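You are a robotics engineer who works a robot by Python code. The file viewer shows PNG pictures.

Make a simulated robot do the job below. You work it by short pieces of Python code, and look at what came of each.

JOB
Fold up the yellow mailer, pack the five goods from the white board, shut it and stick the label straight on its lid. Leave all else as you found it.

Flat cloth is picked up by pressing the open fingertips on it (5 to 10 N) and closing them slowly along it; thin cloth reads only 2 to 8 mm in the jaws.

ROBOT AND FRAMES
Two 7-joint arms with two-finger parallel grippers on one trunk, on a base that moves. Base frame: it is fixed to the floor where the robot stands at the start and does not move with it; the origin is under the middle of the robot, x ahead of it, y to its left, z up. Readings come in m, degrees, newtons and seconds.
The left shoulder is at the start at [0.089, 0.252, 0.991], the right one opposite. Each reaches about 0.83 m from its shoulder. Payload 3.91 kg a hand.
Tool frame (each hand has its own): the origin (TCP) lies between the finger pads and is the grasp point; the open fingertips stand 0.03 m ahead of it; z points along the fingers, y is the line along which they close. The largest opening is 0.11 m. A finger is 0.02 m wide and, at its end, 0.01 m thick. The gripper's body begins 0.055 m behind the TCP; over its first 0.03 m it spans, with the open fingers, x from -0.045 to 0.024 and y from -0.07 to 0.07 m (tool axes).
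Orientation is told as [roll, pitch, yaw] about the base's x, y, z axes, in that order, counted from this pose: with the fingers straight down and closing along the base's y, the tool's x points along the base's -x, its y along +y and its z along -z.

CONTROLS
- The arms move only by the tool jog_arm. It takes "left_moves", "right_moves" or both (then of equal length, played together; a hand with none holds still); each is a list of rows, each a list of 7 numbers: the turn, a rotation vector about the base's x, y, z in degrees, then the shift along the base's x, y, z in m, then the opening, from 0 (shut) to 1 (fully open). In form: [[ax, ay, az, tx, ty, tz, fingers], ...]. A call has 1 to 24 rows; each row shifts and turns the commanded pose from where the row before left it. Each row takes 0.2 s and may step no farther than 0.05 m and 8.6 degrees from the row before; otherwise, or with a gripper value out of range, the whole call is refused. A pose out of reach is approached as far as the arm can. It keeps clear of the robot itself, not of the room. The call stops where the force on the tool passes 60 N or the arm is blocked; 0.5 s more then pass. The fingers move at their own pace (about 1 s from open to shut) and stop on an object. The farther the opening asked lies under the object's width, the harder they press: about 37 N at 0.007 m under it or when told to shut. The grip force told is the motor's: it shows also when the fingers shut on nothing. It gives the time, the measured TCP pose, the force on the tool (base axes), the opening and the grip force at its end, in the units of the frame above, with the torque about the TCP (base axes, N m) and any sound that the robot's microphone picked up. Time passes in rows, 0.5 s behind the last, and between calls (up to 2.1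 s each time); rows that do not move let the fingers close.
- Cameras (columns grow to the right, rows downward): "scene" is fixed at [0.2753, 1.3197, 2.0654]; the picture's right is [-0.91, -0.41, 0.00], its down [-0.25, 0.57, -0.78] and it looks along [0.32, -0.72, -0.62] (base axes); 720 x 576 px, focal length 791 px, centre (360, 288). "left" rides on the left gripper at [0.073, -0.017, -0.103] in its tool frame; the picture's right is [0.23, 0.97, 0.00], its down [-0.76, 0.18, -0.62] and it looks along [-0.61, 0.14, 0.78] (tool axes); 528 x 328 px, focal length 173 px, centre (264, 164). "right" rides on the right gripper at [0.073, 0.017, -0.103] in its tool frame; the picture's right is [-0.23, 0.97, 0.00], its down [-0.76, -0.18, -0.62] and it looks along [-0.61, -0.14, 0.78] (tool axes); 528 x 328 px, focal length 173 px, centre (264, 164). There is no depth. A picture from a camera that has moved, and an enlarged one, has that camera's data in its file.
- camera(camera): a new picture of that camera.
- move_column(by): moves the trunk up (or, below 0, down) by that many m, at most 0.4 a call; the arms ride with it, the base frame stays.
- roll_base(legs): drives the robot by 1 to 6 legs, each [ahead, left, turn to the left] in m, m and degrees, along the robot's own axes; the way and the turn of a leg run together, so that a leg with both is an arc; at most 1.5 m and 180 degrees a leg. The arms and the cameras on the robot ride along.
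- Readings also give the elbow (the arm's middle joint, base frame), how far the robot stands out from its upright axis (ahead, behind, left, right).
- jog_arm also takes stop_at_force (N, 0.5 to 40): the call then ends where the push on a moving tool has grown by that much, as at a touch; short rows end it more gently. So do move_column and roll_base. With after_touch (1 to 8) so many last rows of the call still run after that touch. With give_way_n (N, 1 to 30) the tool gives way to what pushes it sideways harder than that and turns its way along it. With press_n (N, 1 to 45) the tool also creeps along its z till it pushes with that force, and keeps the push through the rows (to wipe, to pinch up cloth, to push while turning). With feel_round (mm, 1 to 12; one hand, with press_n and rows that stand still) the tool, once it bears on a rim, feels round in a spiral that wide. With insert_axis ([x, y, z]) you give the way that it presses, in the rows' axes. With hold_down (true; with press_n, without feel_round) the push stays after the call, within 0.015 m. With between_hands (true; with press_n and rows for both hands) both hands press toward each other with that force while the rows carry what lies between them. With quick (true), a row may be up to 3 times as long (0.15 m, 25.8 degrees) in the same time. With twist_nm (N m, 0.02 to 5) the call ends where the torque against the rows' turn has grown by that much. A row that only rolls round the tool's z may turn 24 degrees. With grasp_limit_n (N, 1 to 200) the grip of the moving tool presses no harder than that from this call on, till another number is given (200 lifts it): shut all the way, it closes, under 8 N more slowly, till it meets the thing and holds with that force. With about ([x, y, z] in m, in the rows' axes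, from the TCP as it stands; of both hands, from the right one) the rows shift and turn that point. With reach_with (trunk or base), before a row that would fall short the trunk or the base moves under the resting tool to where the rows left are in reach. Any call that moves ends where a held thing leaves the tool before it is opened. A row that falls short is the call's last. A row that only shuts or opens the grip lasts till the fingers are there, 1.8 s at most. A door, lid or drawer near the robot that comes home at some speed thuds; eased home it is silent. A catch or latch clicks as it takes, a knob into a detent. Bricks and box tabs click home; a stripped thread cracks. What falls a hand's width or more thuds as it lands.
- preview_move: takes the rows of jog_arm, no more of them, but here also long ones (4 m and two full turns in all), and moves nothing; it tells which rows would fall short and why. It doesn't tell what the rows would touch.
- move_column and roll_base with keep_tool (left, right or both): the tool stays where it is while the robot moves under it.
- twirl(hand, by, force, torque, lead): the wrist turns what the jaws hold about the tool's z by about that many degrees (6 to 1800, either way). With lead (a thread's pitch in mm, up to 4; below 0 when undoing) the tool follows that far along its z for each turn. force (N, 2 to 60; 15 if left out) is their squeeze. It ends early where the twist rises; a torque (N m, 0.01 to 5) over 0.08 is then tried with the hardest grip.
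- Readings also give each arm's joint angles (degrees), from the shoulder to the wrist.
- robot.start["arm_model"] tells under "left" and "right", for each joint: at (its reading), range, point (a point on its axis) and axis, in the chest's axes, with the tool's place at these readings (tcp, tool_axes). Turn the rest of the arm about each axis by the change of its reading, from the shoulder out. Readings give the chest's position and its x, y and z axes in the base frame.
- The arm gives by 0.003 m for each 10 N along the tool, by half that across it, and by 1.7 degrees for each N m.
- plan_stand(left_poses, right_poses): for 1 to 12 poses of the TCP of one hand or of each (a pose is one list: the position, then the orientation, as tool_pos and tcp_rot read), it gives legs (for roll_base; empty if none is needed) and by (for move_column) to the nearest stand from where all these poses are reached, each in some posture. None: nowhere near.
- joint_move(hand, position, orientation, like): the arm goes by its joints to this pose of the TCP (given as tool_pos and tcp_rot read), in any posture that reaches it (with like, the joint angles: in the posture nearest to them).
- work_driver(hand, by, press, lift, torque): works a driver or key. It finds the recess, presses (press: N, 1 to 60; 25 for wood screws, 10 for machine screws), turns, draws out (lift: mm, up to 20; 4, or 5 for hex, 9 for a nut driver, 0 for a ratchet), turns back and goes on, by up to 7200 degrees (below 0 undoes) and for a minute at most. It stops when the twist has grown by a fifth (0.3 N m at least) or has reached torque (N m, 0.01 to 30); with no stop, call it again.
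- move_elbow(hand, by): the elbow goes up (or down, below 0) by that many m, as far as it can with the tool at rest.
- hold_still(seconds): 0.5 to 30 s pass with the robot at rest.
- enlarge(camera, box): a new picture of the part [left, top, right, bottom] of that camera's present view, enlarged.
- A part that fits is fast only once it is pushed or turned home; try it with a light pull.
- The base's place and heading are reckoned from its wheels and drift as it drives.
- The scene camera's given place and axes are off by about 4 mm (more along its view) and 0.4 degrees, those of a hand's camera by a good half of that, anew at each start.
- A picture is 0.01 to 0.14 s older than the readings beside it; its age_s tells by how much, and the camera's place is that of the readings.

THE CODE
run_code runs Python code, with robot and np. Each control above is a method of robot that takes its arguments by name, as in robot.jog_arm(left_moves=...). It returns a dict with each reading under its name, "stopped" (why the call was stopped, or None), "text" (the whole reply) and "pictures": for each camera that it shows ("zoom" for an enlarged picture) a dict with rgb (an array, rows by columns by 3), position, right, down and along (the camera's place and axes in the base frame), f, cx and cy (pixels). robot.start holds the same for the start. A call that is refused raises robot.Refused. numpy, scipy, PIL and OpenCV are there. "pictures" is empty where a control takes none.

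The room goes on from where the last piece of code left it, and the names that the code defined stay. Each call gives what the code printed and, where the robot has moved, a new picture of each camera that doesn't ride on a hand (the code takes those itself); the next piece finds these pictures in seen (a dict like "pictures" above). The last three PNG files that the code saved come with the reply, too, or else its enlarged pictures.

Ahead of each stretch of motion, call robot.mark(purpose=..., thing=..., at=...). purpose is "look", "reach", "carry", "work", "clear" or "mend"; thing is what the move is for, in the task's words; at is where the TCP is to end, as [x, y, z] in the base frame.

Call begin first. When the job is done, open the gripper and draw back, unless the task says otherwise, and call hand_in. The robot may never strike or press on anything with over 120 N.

Request:
begin()

```text
The code runs in /workdir/runs/start0.
t: 0.0
left_tool_pos: [0.4433, 0.3718, 1.0061]
left_tcp_rot: [0.1, 0.0, 0.1]
left_contact_force: [-0.5, -0.2, -0.8]
left_moment: [-0.01, 0.02, 0.01]
left_gripper_width: 0.11
left_finger_force: 0.1
left_joint angles: [16.3, 121.9, 37.7, 108.0, 122.7, -93.1, 34.8]
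left_elbow: [0.178, 0.5235, 1.1623]
right_tool_pos: [0.3545, -0.0888, 1.0416]
right_tcp_rot: [0.0, -0.1, 0.0]
right_contact_force: [0.2, 0.3, -0.5]
right_moment: [-0.03, 0.01, -0.02]
right_gripper_width: 0.11
right_finger_force: 0.0
right_joint angles: [141.1, 23.2, -59.1, 115.5, -59.2, 115.2, -76.8]
right_elbow: [0.3936, -0.3588, 1.0854]
trunk travel left (down, up): [-0.25, 0.264]
robot x, y, heading: [-0.0021, 0.002, 0.2]
stands out: [0.494, 0.321, 0.605, 0.431]
chest position: [0.0732, -0.0002, 1.003]
chest axes: [[0.8068, 0.0, -0.5908], [0.0, 1.0, 0.0], [0.5908, 0.0, 0.8068]]
at 0 s; pictures: scene
```

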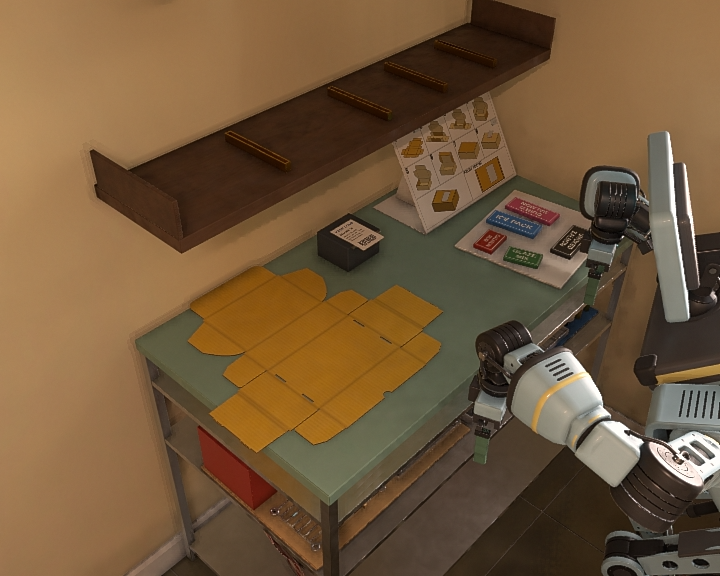

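```python
import numpy as np, json
from PIL import Image
print(robot.start.keys())
print({k:(v if k not in('pictures','text') else None) for k,v in robot.start.items()})
def save(p,name,scale=1):
    im=Image.fromarray(p['rgb'])
    if scale!=1: im=im.resize((int(im.width*scale),int(im.height*scale)),Image.LANCZOS)
    im.save(name)
a=robot.enlarge(camera='scene',box=[385,85,525,235]); save(a['pictures']['zoom'],'card.png')
print({k:v for k,v in a['pictures']['zoom'].items() if k!='rgb'}, a['pictures']['zoom']['rgb'].shape)
b=robot.enlarge(camera='scene',box=[175,245,455,465]); save(b['pictures']['zoom'],'box.png')
c=robot.enlarge(camera='scene',box=[445,175,605,300]); save(c['pictures']['zoom'],'goods.png')
```

```text
dict_keys(['stopped', 'text', 't', 'left_tool_pos', 'left_tcp_rot', 'left_contact_force', 'left_moment', 'left_gripper_width', 'left_finger_force', 'left_joint angles', 'left_elbow', 'right_tool_pos', 'right_tcp_rot', 'right_contact_force', 'right_moment', 'right_gripper_width', 'right_finger_force', 'right_joint angles', 'right_elbow', 'trunk travel left (down, up)', 'robot x, y, heading', 'stands out', 'chest position', 'chest axes', 'pictures', 'arm_model'])
{'stopped': None, 'text': None, 't': 0.0, 'left_tool_pos': [0.4433, 0.3718, 1.0061], 'left_tcp_rot': [0.1, 0.0, 0.1], 'left_contact_force': [-0.5, -0.2, -0.8], 'left_moment': [-0.01, 0.02, 0.01], 'left_gripper_width': 0.11, 'left_finger_force': 0.1, 'left_joint angles': [16.3, 121.9, 37.7, 108.0, 122.7, -93.1, 34.8], 'left_elbow': [0.178, 0.5235, 1.1623], 'right_tool_pos': [0.3545, -0.0888, 1.0416], 'right_tcp_rot': [0.0, -0.1, 0.0], 'right_contact_force': [0.2, 0.3, -0.5], 'right_moment': [-0.03, 0.01, -0.02], 'right_gripper_width': 0.11, 'right_finger_force': 0.0, 'right_joint angles': [141.1, 23.2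, -59.1, 115.5, -59.2, 115.2, -76.8], 'right_elbow': [0.3936, -0.3588, 1.0854], 'trunk travel left (down, up)': [-0.25, 0.264], 'robot x, y, heading': [-0.0021, 0.002, 0.2], 'stands out': [0.494, 0.321, 0.605, 0.431], 'chest position': [0.0732, -0.0002, 1.003], 'chest axes': [[0.8068, 0.0, -0.5908], [0.0, 1.0, 0.0], [0.5908, 0.0, 0.8068]], 'pictures': None, 'arm_model': {'left': {'at': [16.31, 121.88, 37.69, 107.97, 122.69, -93.13, 34.81], 'range': [[-66.0, 170.0], [-23.0, 147.0], [-147.0, 147.0], [2.0, 144.0], [-164.0, 164.0], [-115.0, 115.0], [-172.0, 172.0]], 'point': [[0.02, 0.182, 0.0], [0.02, 0.252, 0.0], [0.0052, 0.3368, 0.0506], [-0.0109, 0.5249, 0.1903], [0.0524, 0.4902, 0.2634], [0.1839, 0.3713, 0.3739], [0.2164, 0.3713, 0.3296]], 'axis': [[0.0, -1.0, 0.0], [0.9598, 0.0, 0.2808], [0.1483, -0.8491, -0.507], [0.7754, 0.418, -0.4733], [-0.6296, 0.5692, -0.5288], [-0.4595, -0.8216, -0.3373], [-0.5911, -0.0005, 0.8066]], 'slides': [False, False, False, False, False, False, False], 'tcp': [0.2962, 0.3714, 0.2207], 'tool_axes': [[-0.8066, -0.001, -0.5911], [-0.0011, 1.0, -0.0002], [0.5911, 0.0005, -0.8066]]}, 'right': {'at': [141.07, 23.22, -59.09, 115.54, -59.24, 115.16, -76.85], 'range': [[-66.0, 170.0], [-23.0, 147.0], [-147.0, 147.0], [2.0, 144.0], [-164.0, 164.0], [-115.0, 115.0], [-172.0, 172.0]], 'point': [[0.02, -0.182, 0.0], [0.02, -0.252, 0.0], [0.0777, -0.2914, 0.0714], [0.2066, -0.3596, 0.2555], [0.1787, -0.2734, 0.3041], [0.0915, -0.0892, 0.3502], [0.124, -0.0893, 0.3058]], 'axis': [[0.0, -1.0, 0.0], [0.7779, 0.0, -0.6284], [0.5775, -0.3943, 0.7149], [-0.7947, -0.472, 0.3816], [-0.4176, 0.8814, 0.2205], [-0.7849, -0.2278, -0.5762], [0.5918, -0.0003, -0.8061]], 'slides': [False, False, False, False, False, False, False], 'tcp': [0.2039, -0.0893, 0.197], 'tool_axes':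 [[-0.8061, -0.0002, -0.5918], [0.0, 1.0, -0.0003], [0.5918, -0.0003, -0.8061]]}}}
{'position': array([0.2753, 1.3197, 2.0654]), 'right': array([-0.9133, -0.4073,  0.    ]), 'down': array([-0.2533,  0.5681, -0.783 ]), 'along': array([ 0.3189, -0.7151, -0.622 ]), 'f': 3038.5, 'cx': -4.8, 'cy': 779.5, 'age_s': 0.038} (576, 720, 3)
at 0 s; pictures: card.png, box.png, goods.png
```

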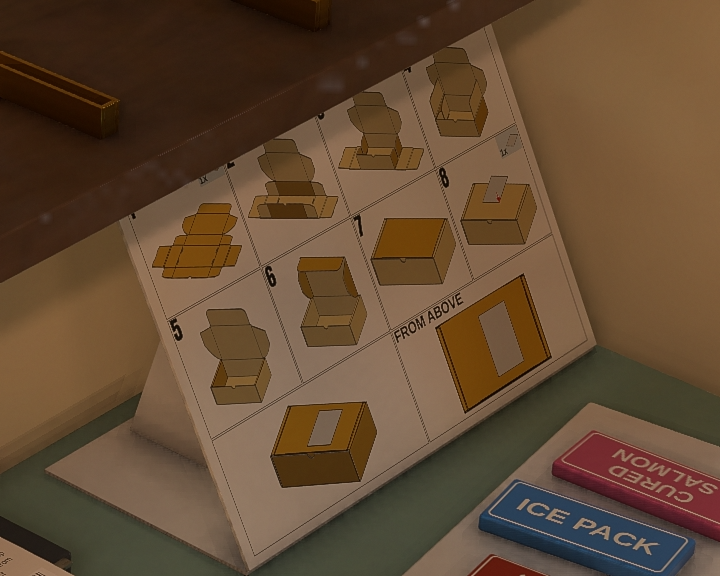

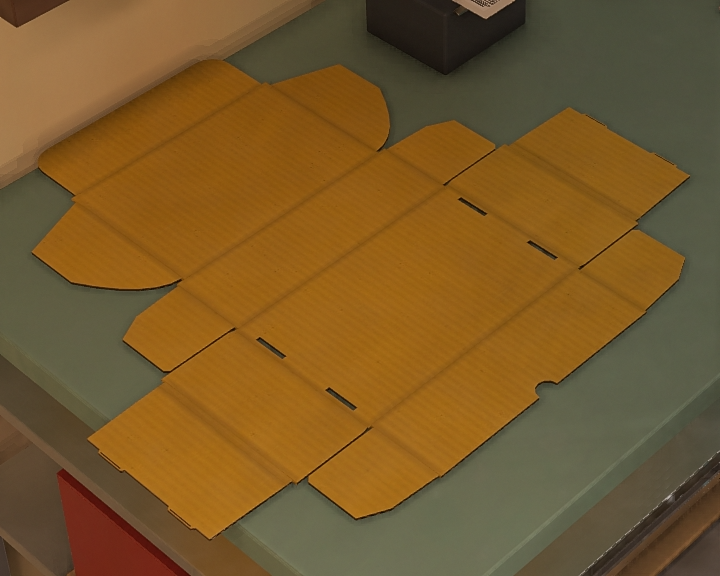

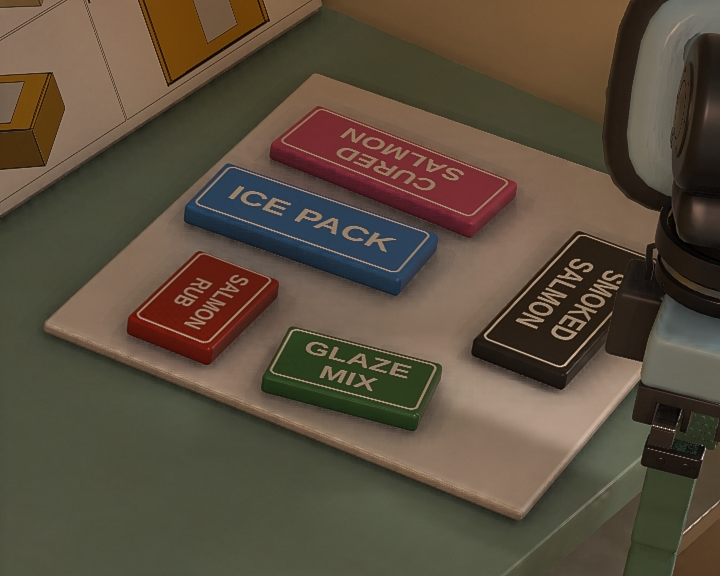

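```python
a=robot.enlarge(camera='scene',box=[395,95,510,180]); save(a['pictures']['zoom'],'card.png',1.5)
l=robot.camera(camera='left'); save(l['pictures']['left'],'l.png',2)
r=robot.camera(camera='right'); save(r['pictures']['right'],'r.png',2)
L0=l['pictures']['left'];R0=r['pictures']['right']
print({k:v for k,v in L0.items() if k!='rgb'});print({k:v for k,v in R0.items() if k!='rgb'})
```

```text
{'position': array([0.3707, 0.3543, 1.1085]), 'right': array([-2.282e-01,  9.736e-01, -1.000e-04]), 'down': array([0.7602, 0.1783, 0.6247]), 'along': array([ 0.6082,  0.1425, -0.7809]), 'f': 172.9, 'cx': 264.0, 'cy': 164.0, 'age_s': 0.032}
{'position': array([ 0.2814, -0.0726,  1.1455]), 'right': array([2.268e-01, 9.740e-01, 5.000e-04]), 'down': array([ 0.7612, -0.1776,  0.6236]), 'along': array([ 0.6076, -0.1411, -0.7817]), 'f': 172.9, 'cx': 264.0, 'cy': 164.0, 'age_s': 0.029}
at 0 s; pictures: card.png, l.png, r.png
```

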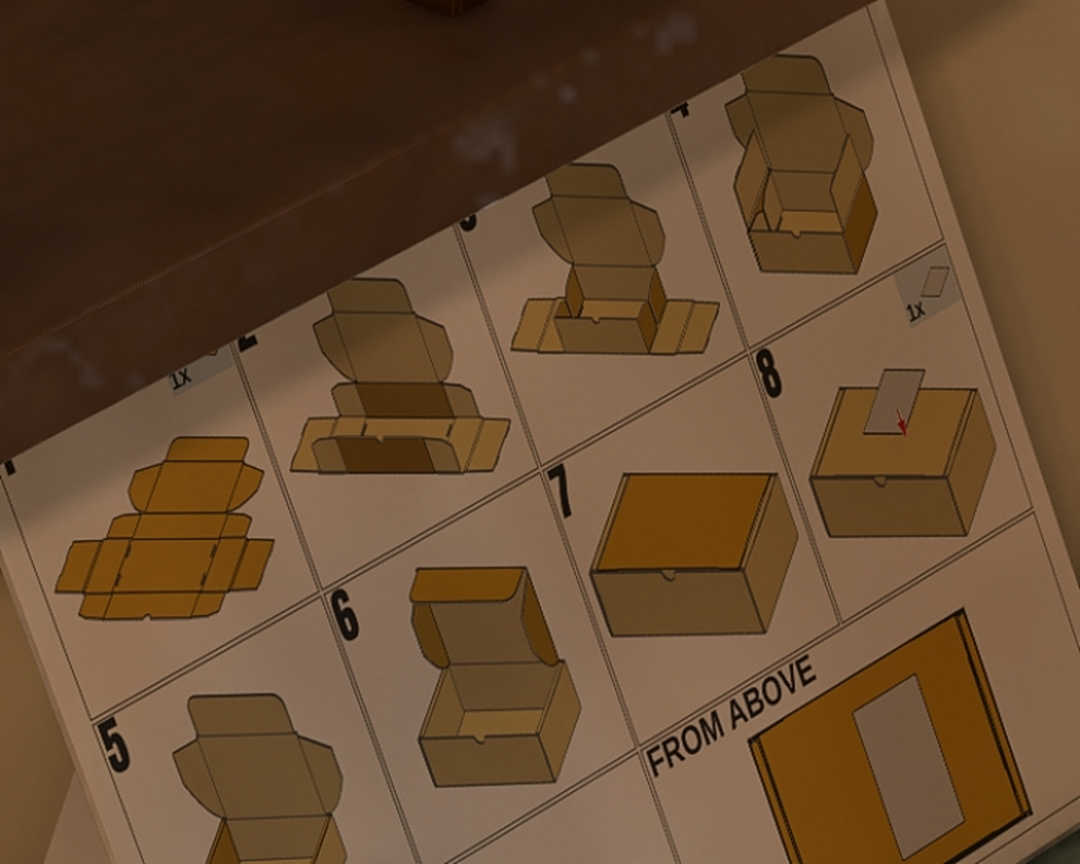

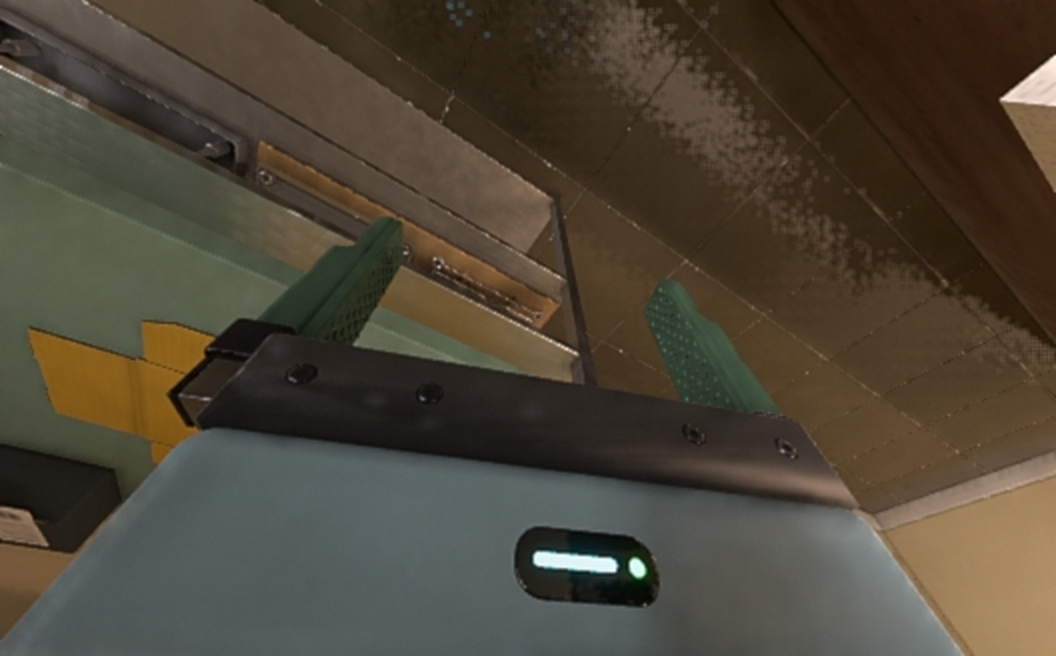

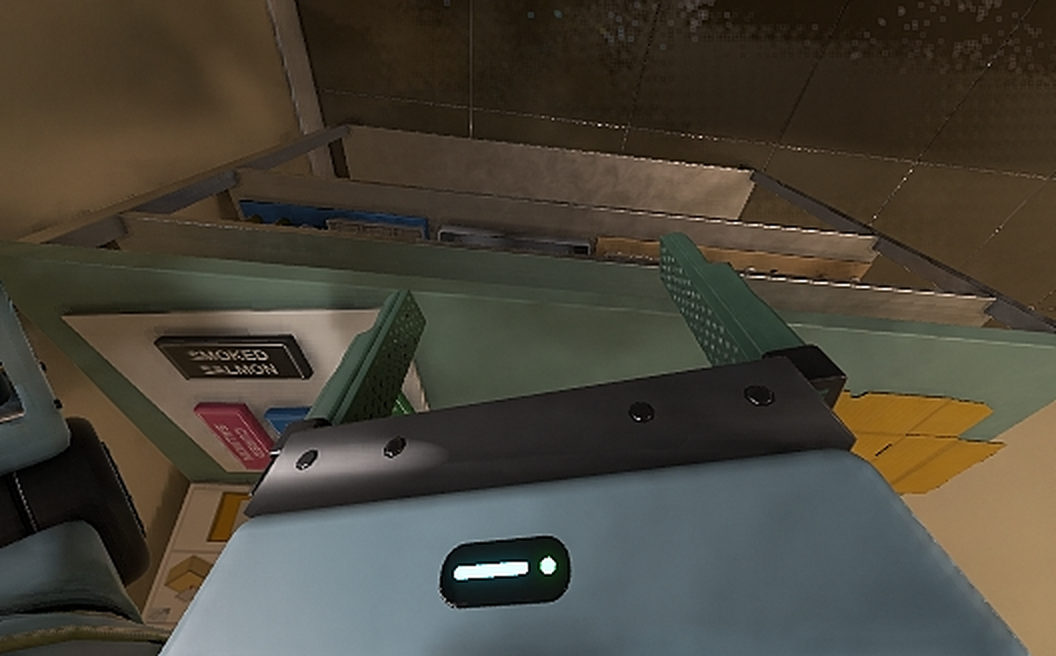

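```python
a=robot.enlarge(camera='scene',box=[405,140,520,232]); save(a['pictures']['zoom'],'card.png',1.5)
a=robot.enlarge(camera='scene',box=[295,195,415,291]); ZL=a['pictures']['zoom']; save(ZL,'label.png',1.5)
S0=robot.start['pictures']['scene']; save(S0,'s.png',2)
```

```text
at 0 s; pictures: card.png, label.png, s.png
```

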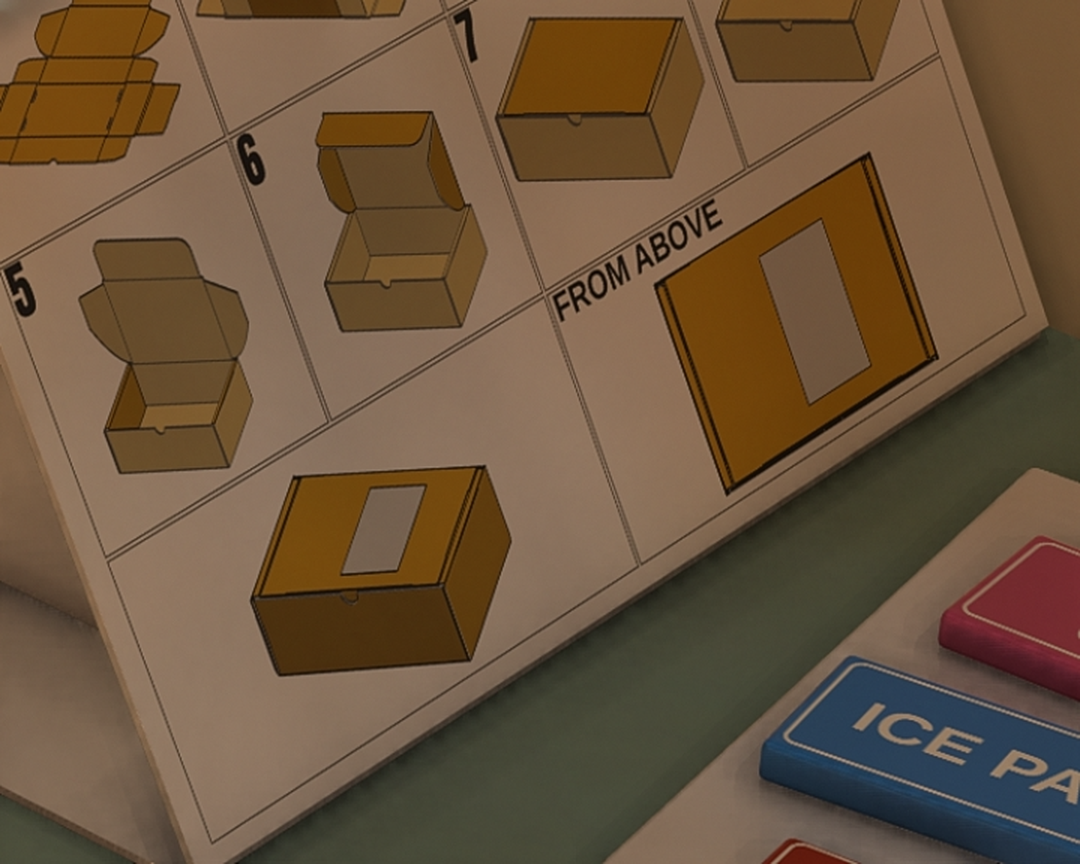

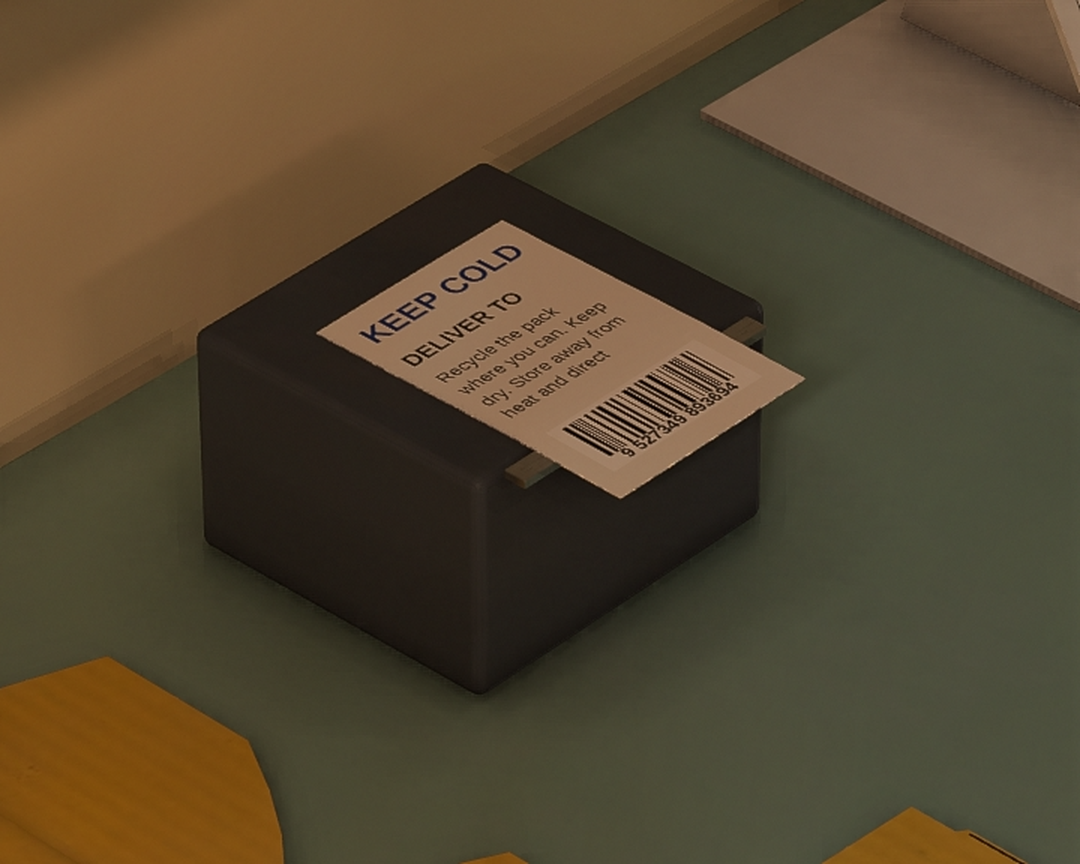

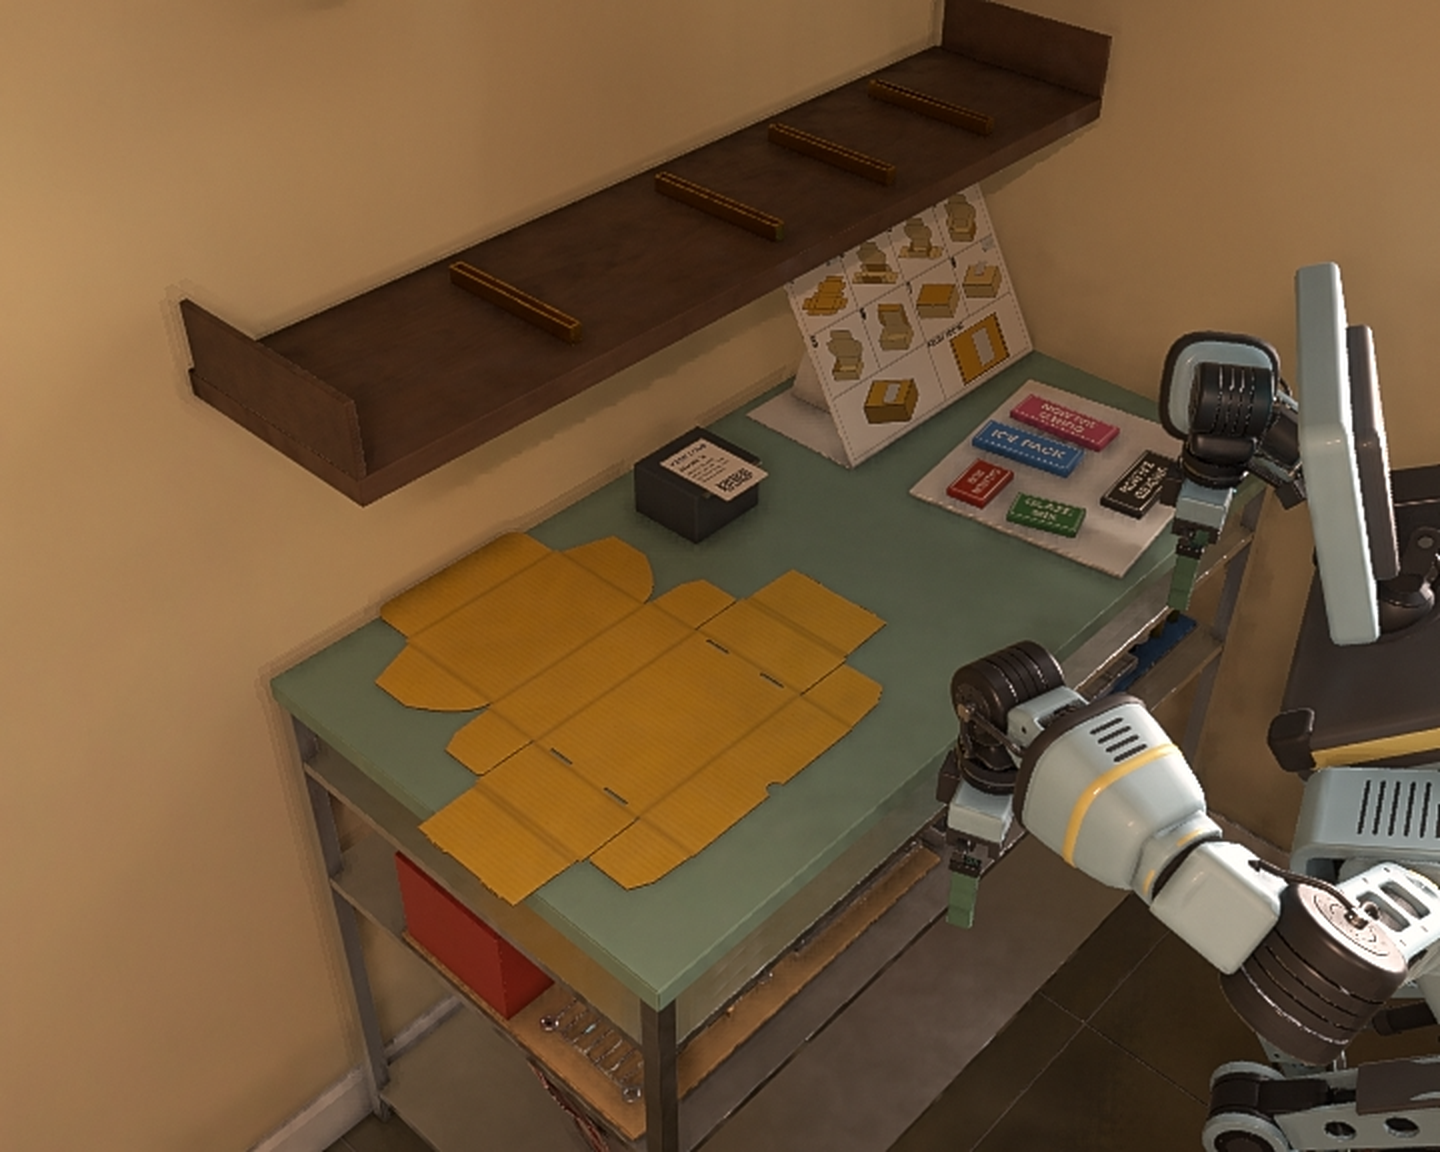

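```python
def ray(p,u,v):
    d=np.array(p['along'])+np.array(p['right'])*(u-p['cx'])/p['f']+np.array(p['down'])*(v-p['cy'])/p['f']
    return np.array(p['position']),d/np.linalg.norm(d)
def onz(p,u,v,z):
    o,d=ray(p,u,v); return o+d*(z-o[2])/d[2]
def onplane(p,u,v,p0,n):
    o,d=ray(p,u,v); n=np.array(n,float); return o+d*((np.array(p0)-o)@n)/(d@n)
def proj(p,X):
    X=np.array(X,float)-np.array(p['position'])
    z=X@np.array(p['along'])
    return np.stack([p['cx']+p['f']*(X@np.array(p['right']))/z,p['cy']+p['f']*(X@np.array(p['down']))/z],-1)
def tri(*obs):
    A=np.zeros((3,3));b=np.zeros(3);rs=[]
    for p,u,v in obs:
        o,d=ray(p,u,v);M=np.eye(3)-np.outer(d,d);A+=M;b+=M@o;rs.append((o,M))
    X=np.linalg.solve(A,b)
    return X,[round(float(np.linalg.norm(M@(X-o))),4) for o,M in rs]
np.set_printoptions(precision=4,suppress=True,linewidth=160)
print(tri((L0,15,164),(S0,443,311.5)))
print(tri((L0,27.5,206.5),(S0,397,285)))
print(tri((R0,502.5,221.5),(S0,257,452)))
a=robot.enlarge(camera='left',box=[0,140,120,280]); ZLa=a['pictures']['zoom']; save(ZLa,'l.png')
a=robot.enlarge(camera='right',box=[400,170,528,260]); ZRa=a['pictures']['zoom']; save(ZRa,'r.png')
a=robot.enlarge(camera='right',box=[20,140,220,260]); ZRb=a['pictures']['zoom']; save(ZRb,'r2.png')
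print(ZLa['rgb'].shape,ZRa['rgb'].shape,ZRb['rgb'].shape)
```

```text
(array([ 0.6817, -0.0689,  0.8508]), [0.0043, 0.0043])
(array([ 0.8159, -0.1104,  0.8582]), [0.004, 0.004])
(array([0.8617, 0.4893, 0.865 ]), [0.0033, 0.0033])
(328, 528, 3) (328, 528, 3) (328, 528, 3)
at 0 s; pictures: l.png, r.png, r2.png
```

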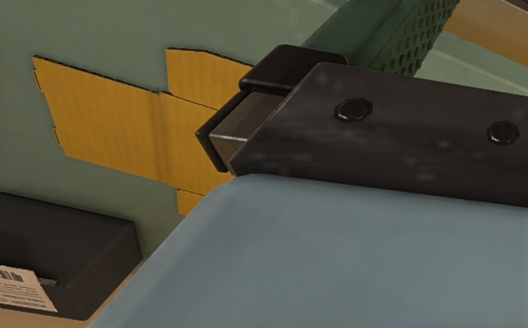

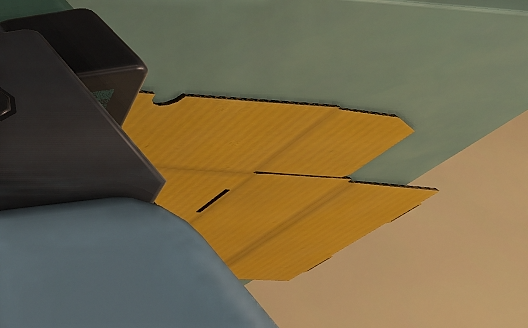

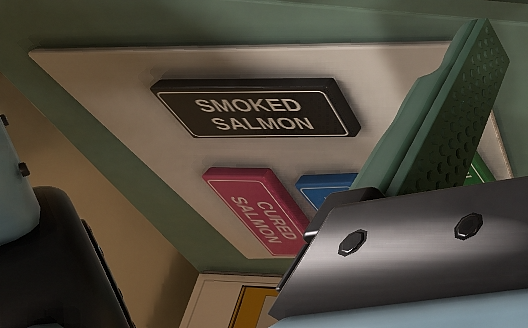

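```python
import cv2
def tiles(box,w=180,h=144):
    out=[]
    x=box[0]
    while x<box[2]:
        y=box[1]
        while y<box[3]:
            out.append(robot.enlarge(camera='scene',box=[x,y,x+w,y+h])['pictures']['zoom']); y+=h-6
        x+=w-6
    return out
def ortho(pics,z,xr,yr,res=0.0005,grid=0.05,name=None,gain=1.5):
    xs=np.arange(xr[1],xr[0],-res); ys=np.arange(yr[1],yr[0],-res)
    X,Y=np.meshgrid(xs,ys,indexing='ij'); P=np.stack([X,Y,np.full_like(X,z)],-1)
    img=np.zeros(X.shape+(3,),np.uint8)
    for p in pics:
        uv=proj(p,P).astype(np.float32)-0.5
        H,W=p['rgb'].shape[:2]
        m=(uv[...,0]>1)&(uv[...,0]<W-2)&(uv[...,1]>1)&(uv[...,1]<H-2)&((P-np.array(p['position']))@np.array(p['along'])>0)
        w=cv2.remap(p['rgb'],uv[...,0],uv[...,1],cv2.INTER_CUBIC)
        img[m]=w[m]
    img=np.clip(img.astype(float)*gain,0,255).astype(np.uint8)
    if grid:
        for x in np.arange(np.ceil(xr[0]/grid)*grid,xr[1],grid):
            r=int(round((xr[1]-x)/res)); cv2.putText(img,'%.2f'%x,(2,r-2),0,0.45,(255,255,255),1)
            for y in np.arange(np.ceil(yr[0]/grid)*grid,yr[1],grid):
                c=int(round((yr[1]-y)/res)); cv2.drawMarker(img,(c,r),(0,255,255),cv2.MARKER_CROSS,7,1)
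        for y in np.arange(np.ceil(yr[0]/grid)*grid,yr[1],grid):
            c=int(round((yr[1]-y)/res)); cv2.putText(img,'%.2f'%y,(c-15,14),0,0.45,(255,255,255),1)
    if name: Image.fromarray(img).save(name)
    return img
T0=tiles([130,170,610,480])
print(len(T0))
ortho(T0,0.856,(0.5,1.25),(-0.2,0.55),res=0.0006,name='o.png')
ortho(T0,0.856,(0.35,1.25),(-0.75,0.55),res=0.001,name='o2.png')
```

```text
Traceback (most recent call last):
  File "code5", line 32, in <module>
    T0=tiles([130,170,610,480])
  File "code5", line 9, in tiles
    out.append(robot.enlarge(camera='scene',box=[x,y,x+w,y+h])['pictures']['zoom']); y+=h-6
               ~~~~~~~~~~~~~^^^^^^^^^^^^^^^^^^^^^^^^^^^^^^^^^^
Refused: 590 is not a number from 0 to 576
at 0 s; pictures: 013_zoom.png, 014_zoom.png
```

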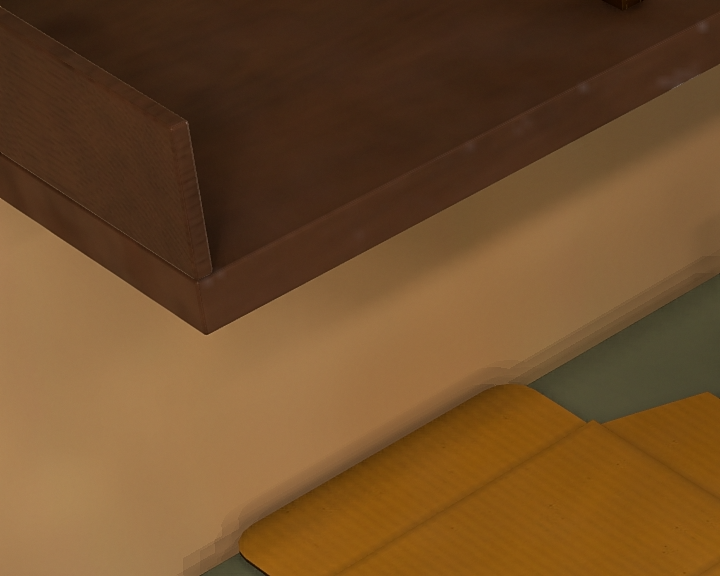

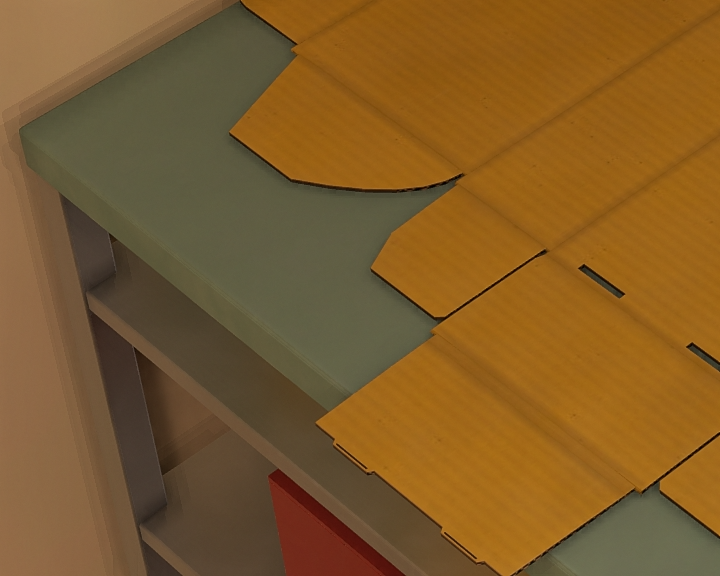

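```python
def tiles(box,w=180,h=144):
    out=[]
    x=box[0]
    while x<box[2]:
        y=box[1]
        while y<box[3]:
            x0=min(x,720-w);y0=min(y,576-h)
            out.append(robot.enlarge(camera='scene',box=[x0,y0,x0+w,y0+h])['pictures']['zoom']); y+=h-6
        x+=w-6
    return out
T0=tiles([130,150,610,500])
print(len(T0))
ortho(T0,0.856,(0.5,1.25),(-0.2,0.55),res=0.0006,name='o.png')
_=ortho(T0,0.856,(0.35,1.25),(-0.75,0.55),res=0.001,name='o2.png')
```

```text
9
at 0 s; pictures: o.png, o2.png
```

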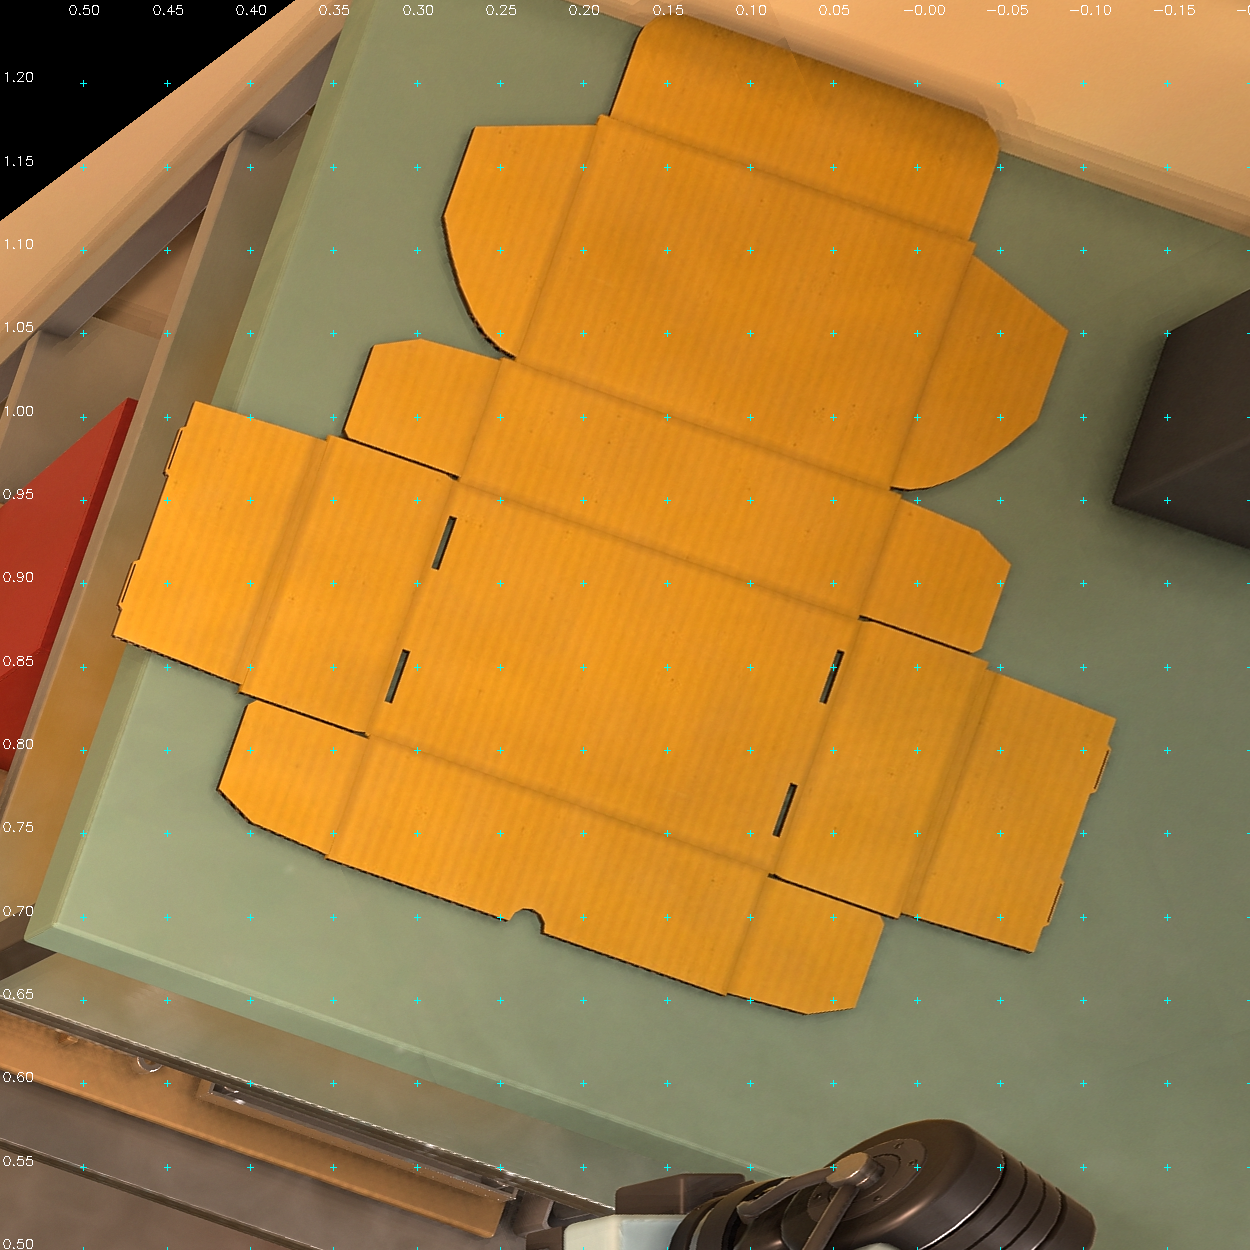

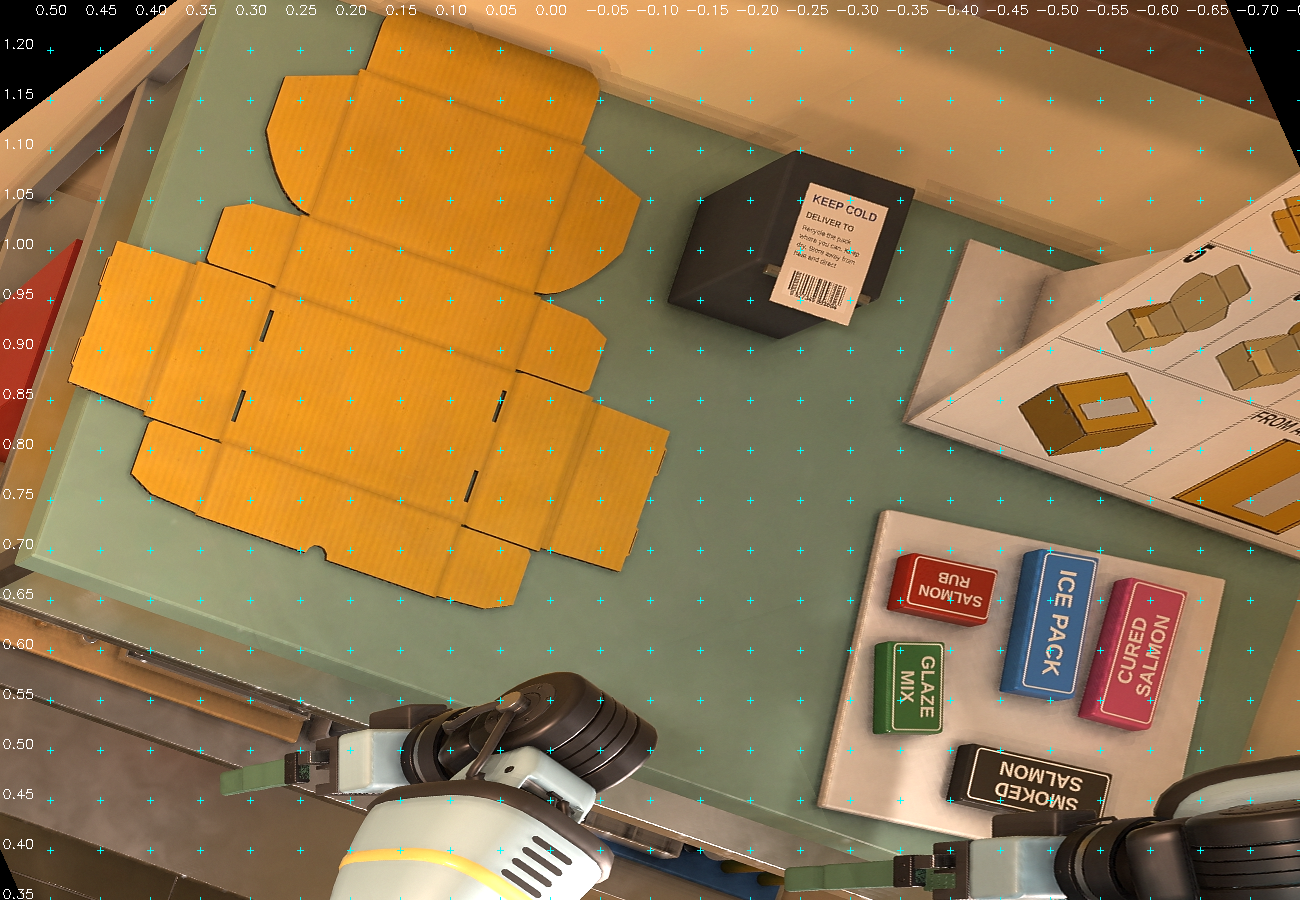

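```python
class Fr:
    def __init__(s,o,deg):
        s.o=np.array(o,float); s.deg=deg; a=np.radians(deg)
        s.R=np.array([[np.cos(a),-np.sin(a),0],[np.sin(a),np.cos(a),0],[0,0,1]])
    def w(s,p): return np.array(p,float)@s.R.T+s.o
    def l(s,p): return (np.array(p,float)-s.o)@s.R
B=Fr([0.8434,0.1809,0.853],-18.9)
def orthoF(pics,F,z,xr,yr,res=0.0005,grid=0.05,name=None,gain=1.5):
    xs=np.arange(xr[1],xr[0],-res); ys=np.arange(yr[1],yr[0],-res)
    X,Y=np.meshgrid(xs,ys,indexing='ij'); P=F.w(np.stack([X,Y,np.full_like(X,z)],-1))
    img=np.zeros(X.shape+(3,),np.uint8)
    for p in pics:
        uv=proj(p,P).astype(np.float32)-0.5
        H,W=p['rgb'].shape[:2]
        m=(uv[...,0]>1)&(uv[...,0]<W-2)&(uv[...,1]>1)&(uv[...,1]<H-2)&((P-np.array(p['position']))@np.array(p['along'])>0)
        w=cv2.remap(p['rgb'],uv[...,0],uv[...,1],cv2.INTER_CUBIC)
        img[m]=w[m]
    img=np.clip(img.astype(float)*gain,0,255).astype(np.uint8)
    if grid:
        for x in np.arange(np.ceil(xr[0]/grid)*grid,xr[1],grid):
            r=int(round((xr[1]-x)/res)); cv2.putText(img,'%.2f'%x,(2,r-2),0,0.45,(255,255,255),1)
            for y in np.arange(np.ceil(yr[0]/grid)*grid,yr[1],grid):
                c=int(round((yr[1]-y)/res)); cv2.drawMarker(img,(c,r),(0,255,255),cv2.MARKER_CROSS,7,1)
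        for y in np.arange(np.ceil(yr[0]/grid)*grid,yr[1],grid):
            c=int(round((yr[1]-y)/res)); cv2.putText(img,'%.2f'%y,(c-15,14),0,0.45,(255,255,255),1)
    if name: Image.fromarray(img).save(name)
    return img
_=orthoF(T0,B,0.003,(-0.27,0.42),(-0.33,0.33),res=0.0005,name='o.png')
_=orthoF(T0,B,0.003,(-0.35,0.45),(-1.0,0.35),res=0.001,name='o2.png')
print(B.l([0,0,0]))
```

```text
[-0.7393 -0.4443 -0.853 ]
at 0 s; pictures: o.png, o2.png
```

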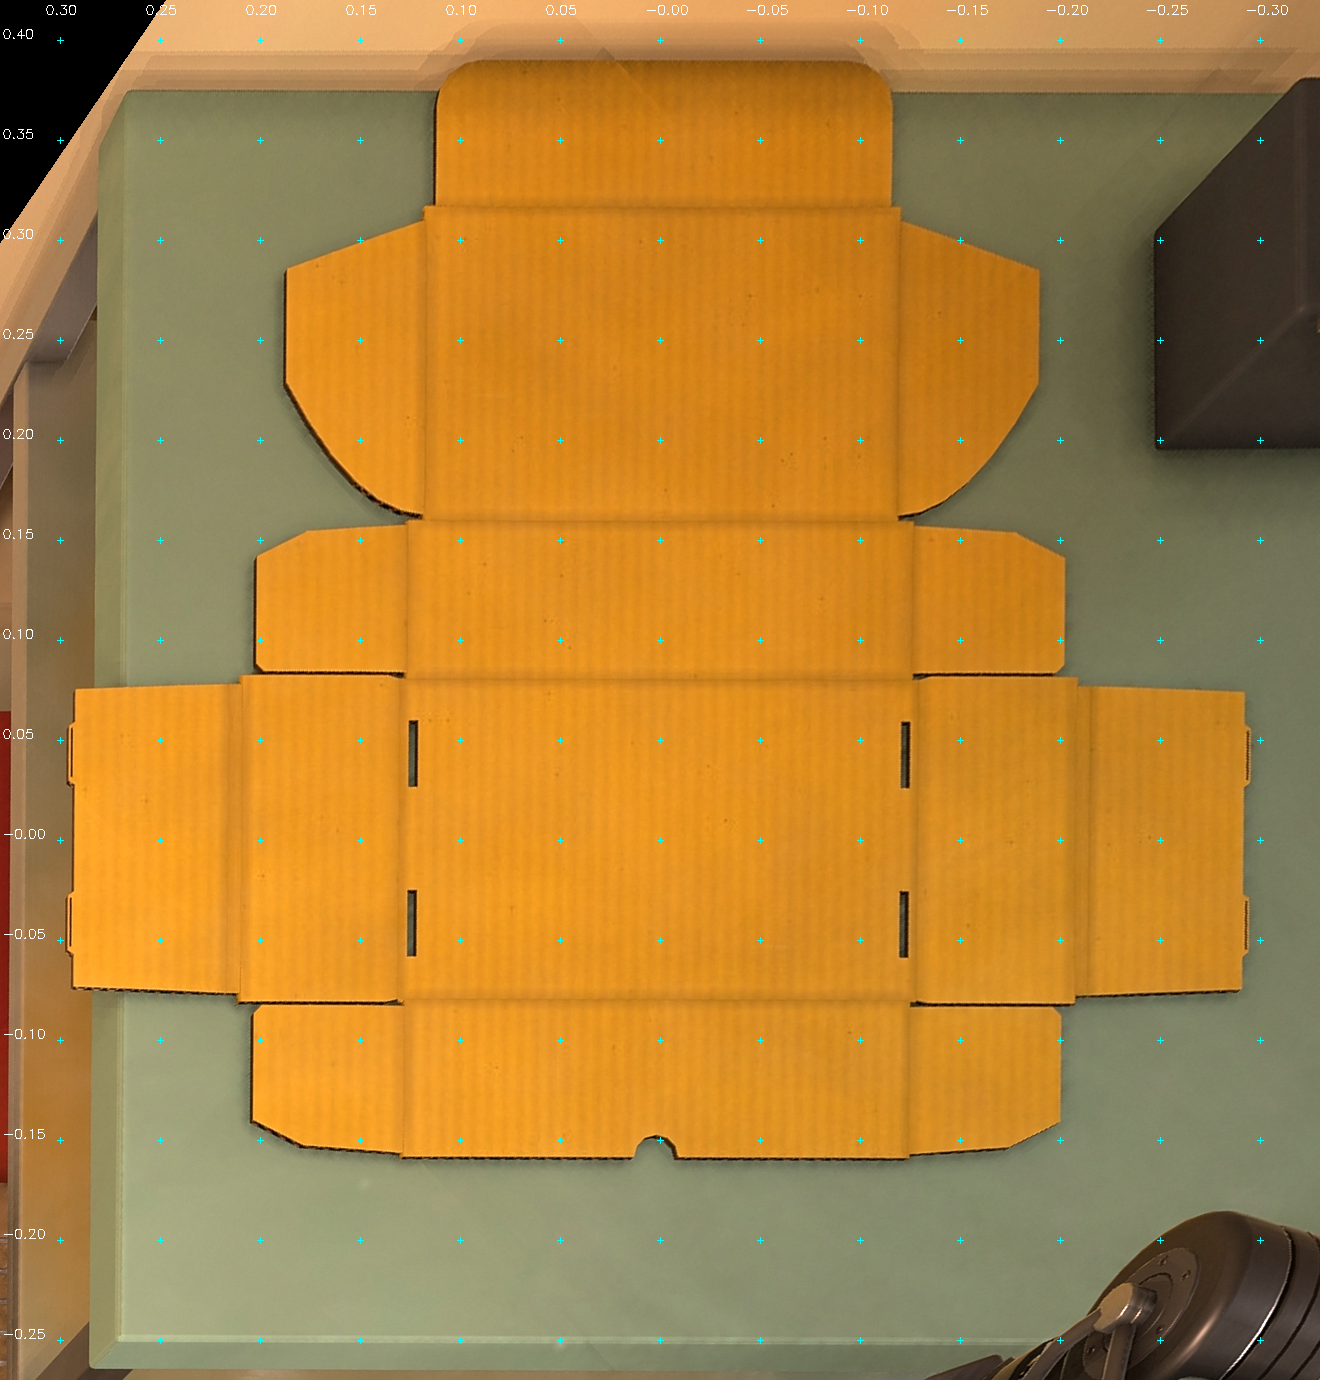

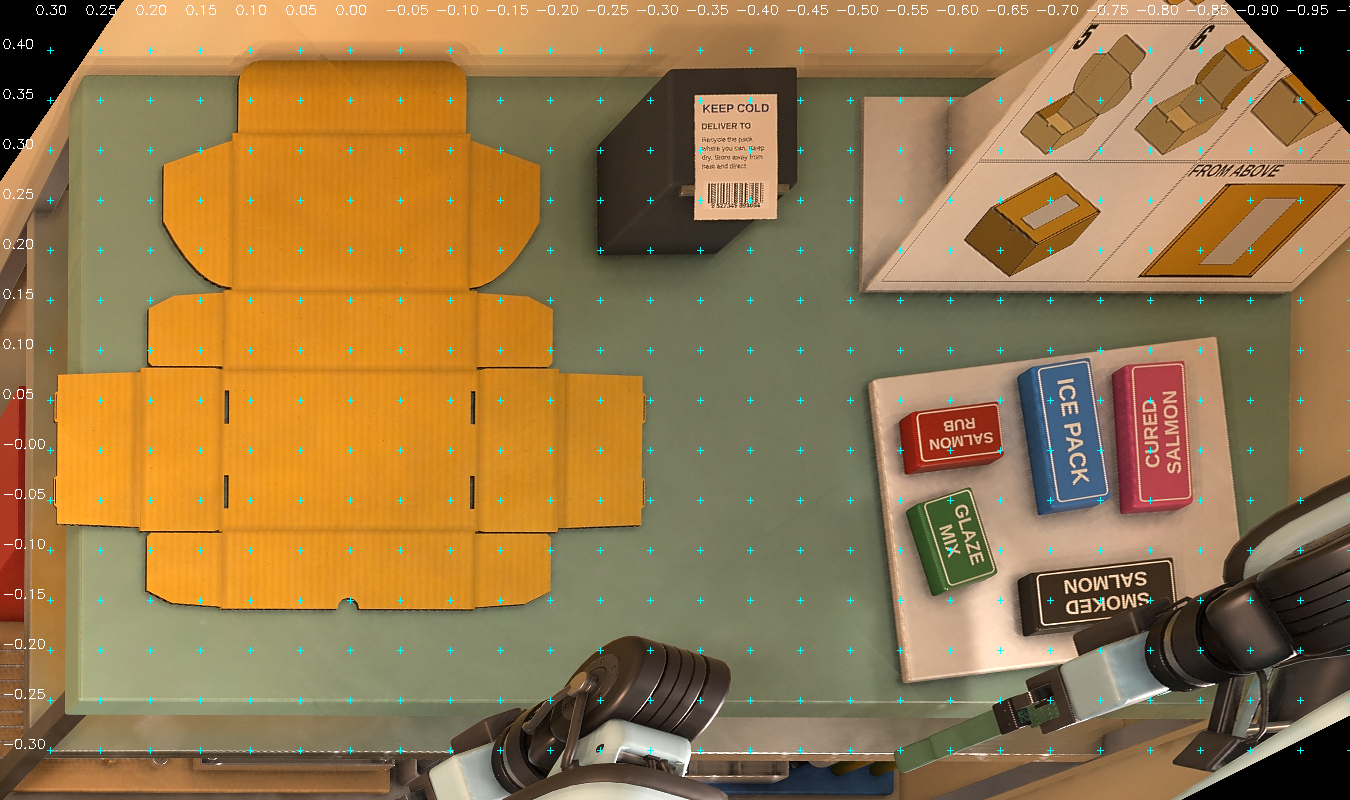

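```python
a=robot.enlarge(camera='scene',box=[420,310,620,470]); ZG=a['pictures']['zoom']; 
im=np.clip(ZG['rgb']*1.4,0,255).astype(np.uint8); Image.fromarray(im).resize((1080,864),Image.LANCZOS).save('g1.png')
a=robot.enlarge(camera='scene',box=[520,155,720,315]); ZG2=a['pictures']['zoom']; 
im=np.clip(ZG2['rgb']*1.4,0,255).astype(np.uint8); Image.fromarray(im).resize((1080,864),Image.LANCZOS).save('g2.png')
B=Fr(B.w([0,0.001,0]),-19.1)
n=B.R[:,0]
for uw in (0.385,0.40,0.42):
    p=B.l(onplane(S0,95,185,B.w([uw,0,0]),n)); p2=B.l(onplane(S0,96,196,B.w([uw,0,0]),n))
    print(uw,p,p2,'front bottom',B.l(onz(S0,181.5,252.5,B.o[2]+p2[2])),B.l(onz(S0,550,58,B.o[2]+p2[2])))
print(B.o)
```

```text
0.385 [0.385  0.2669 0.4062] [0.385  0.2702 0.3826] front bottom [0.1073 0.2706 0.3826] [ 0.1083 -0.936   0.3826]
0.4 [0.4    0.2596 0.3969] [0.4    0.2631 0.3729] front bottom [0.119  0.2634 0.3729] [ 0.1201 -0.9571  0.3729]
0.42 [0.42   0.25   0.3844] [0.42   0.2535 0.3601] front bottom [0.1347 0.2538 0.3601] [ 0.1358 -0.9853  0.3601]
[0.8437 0.1818 0.853 ]
at 0 s; pictures: g1.png, g2.png
```

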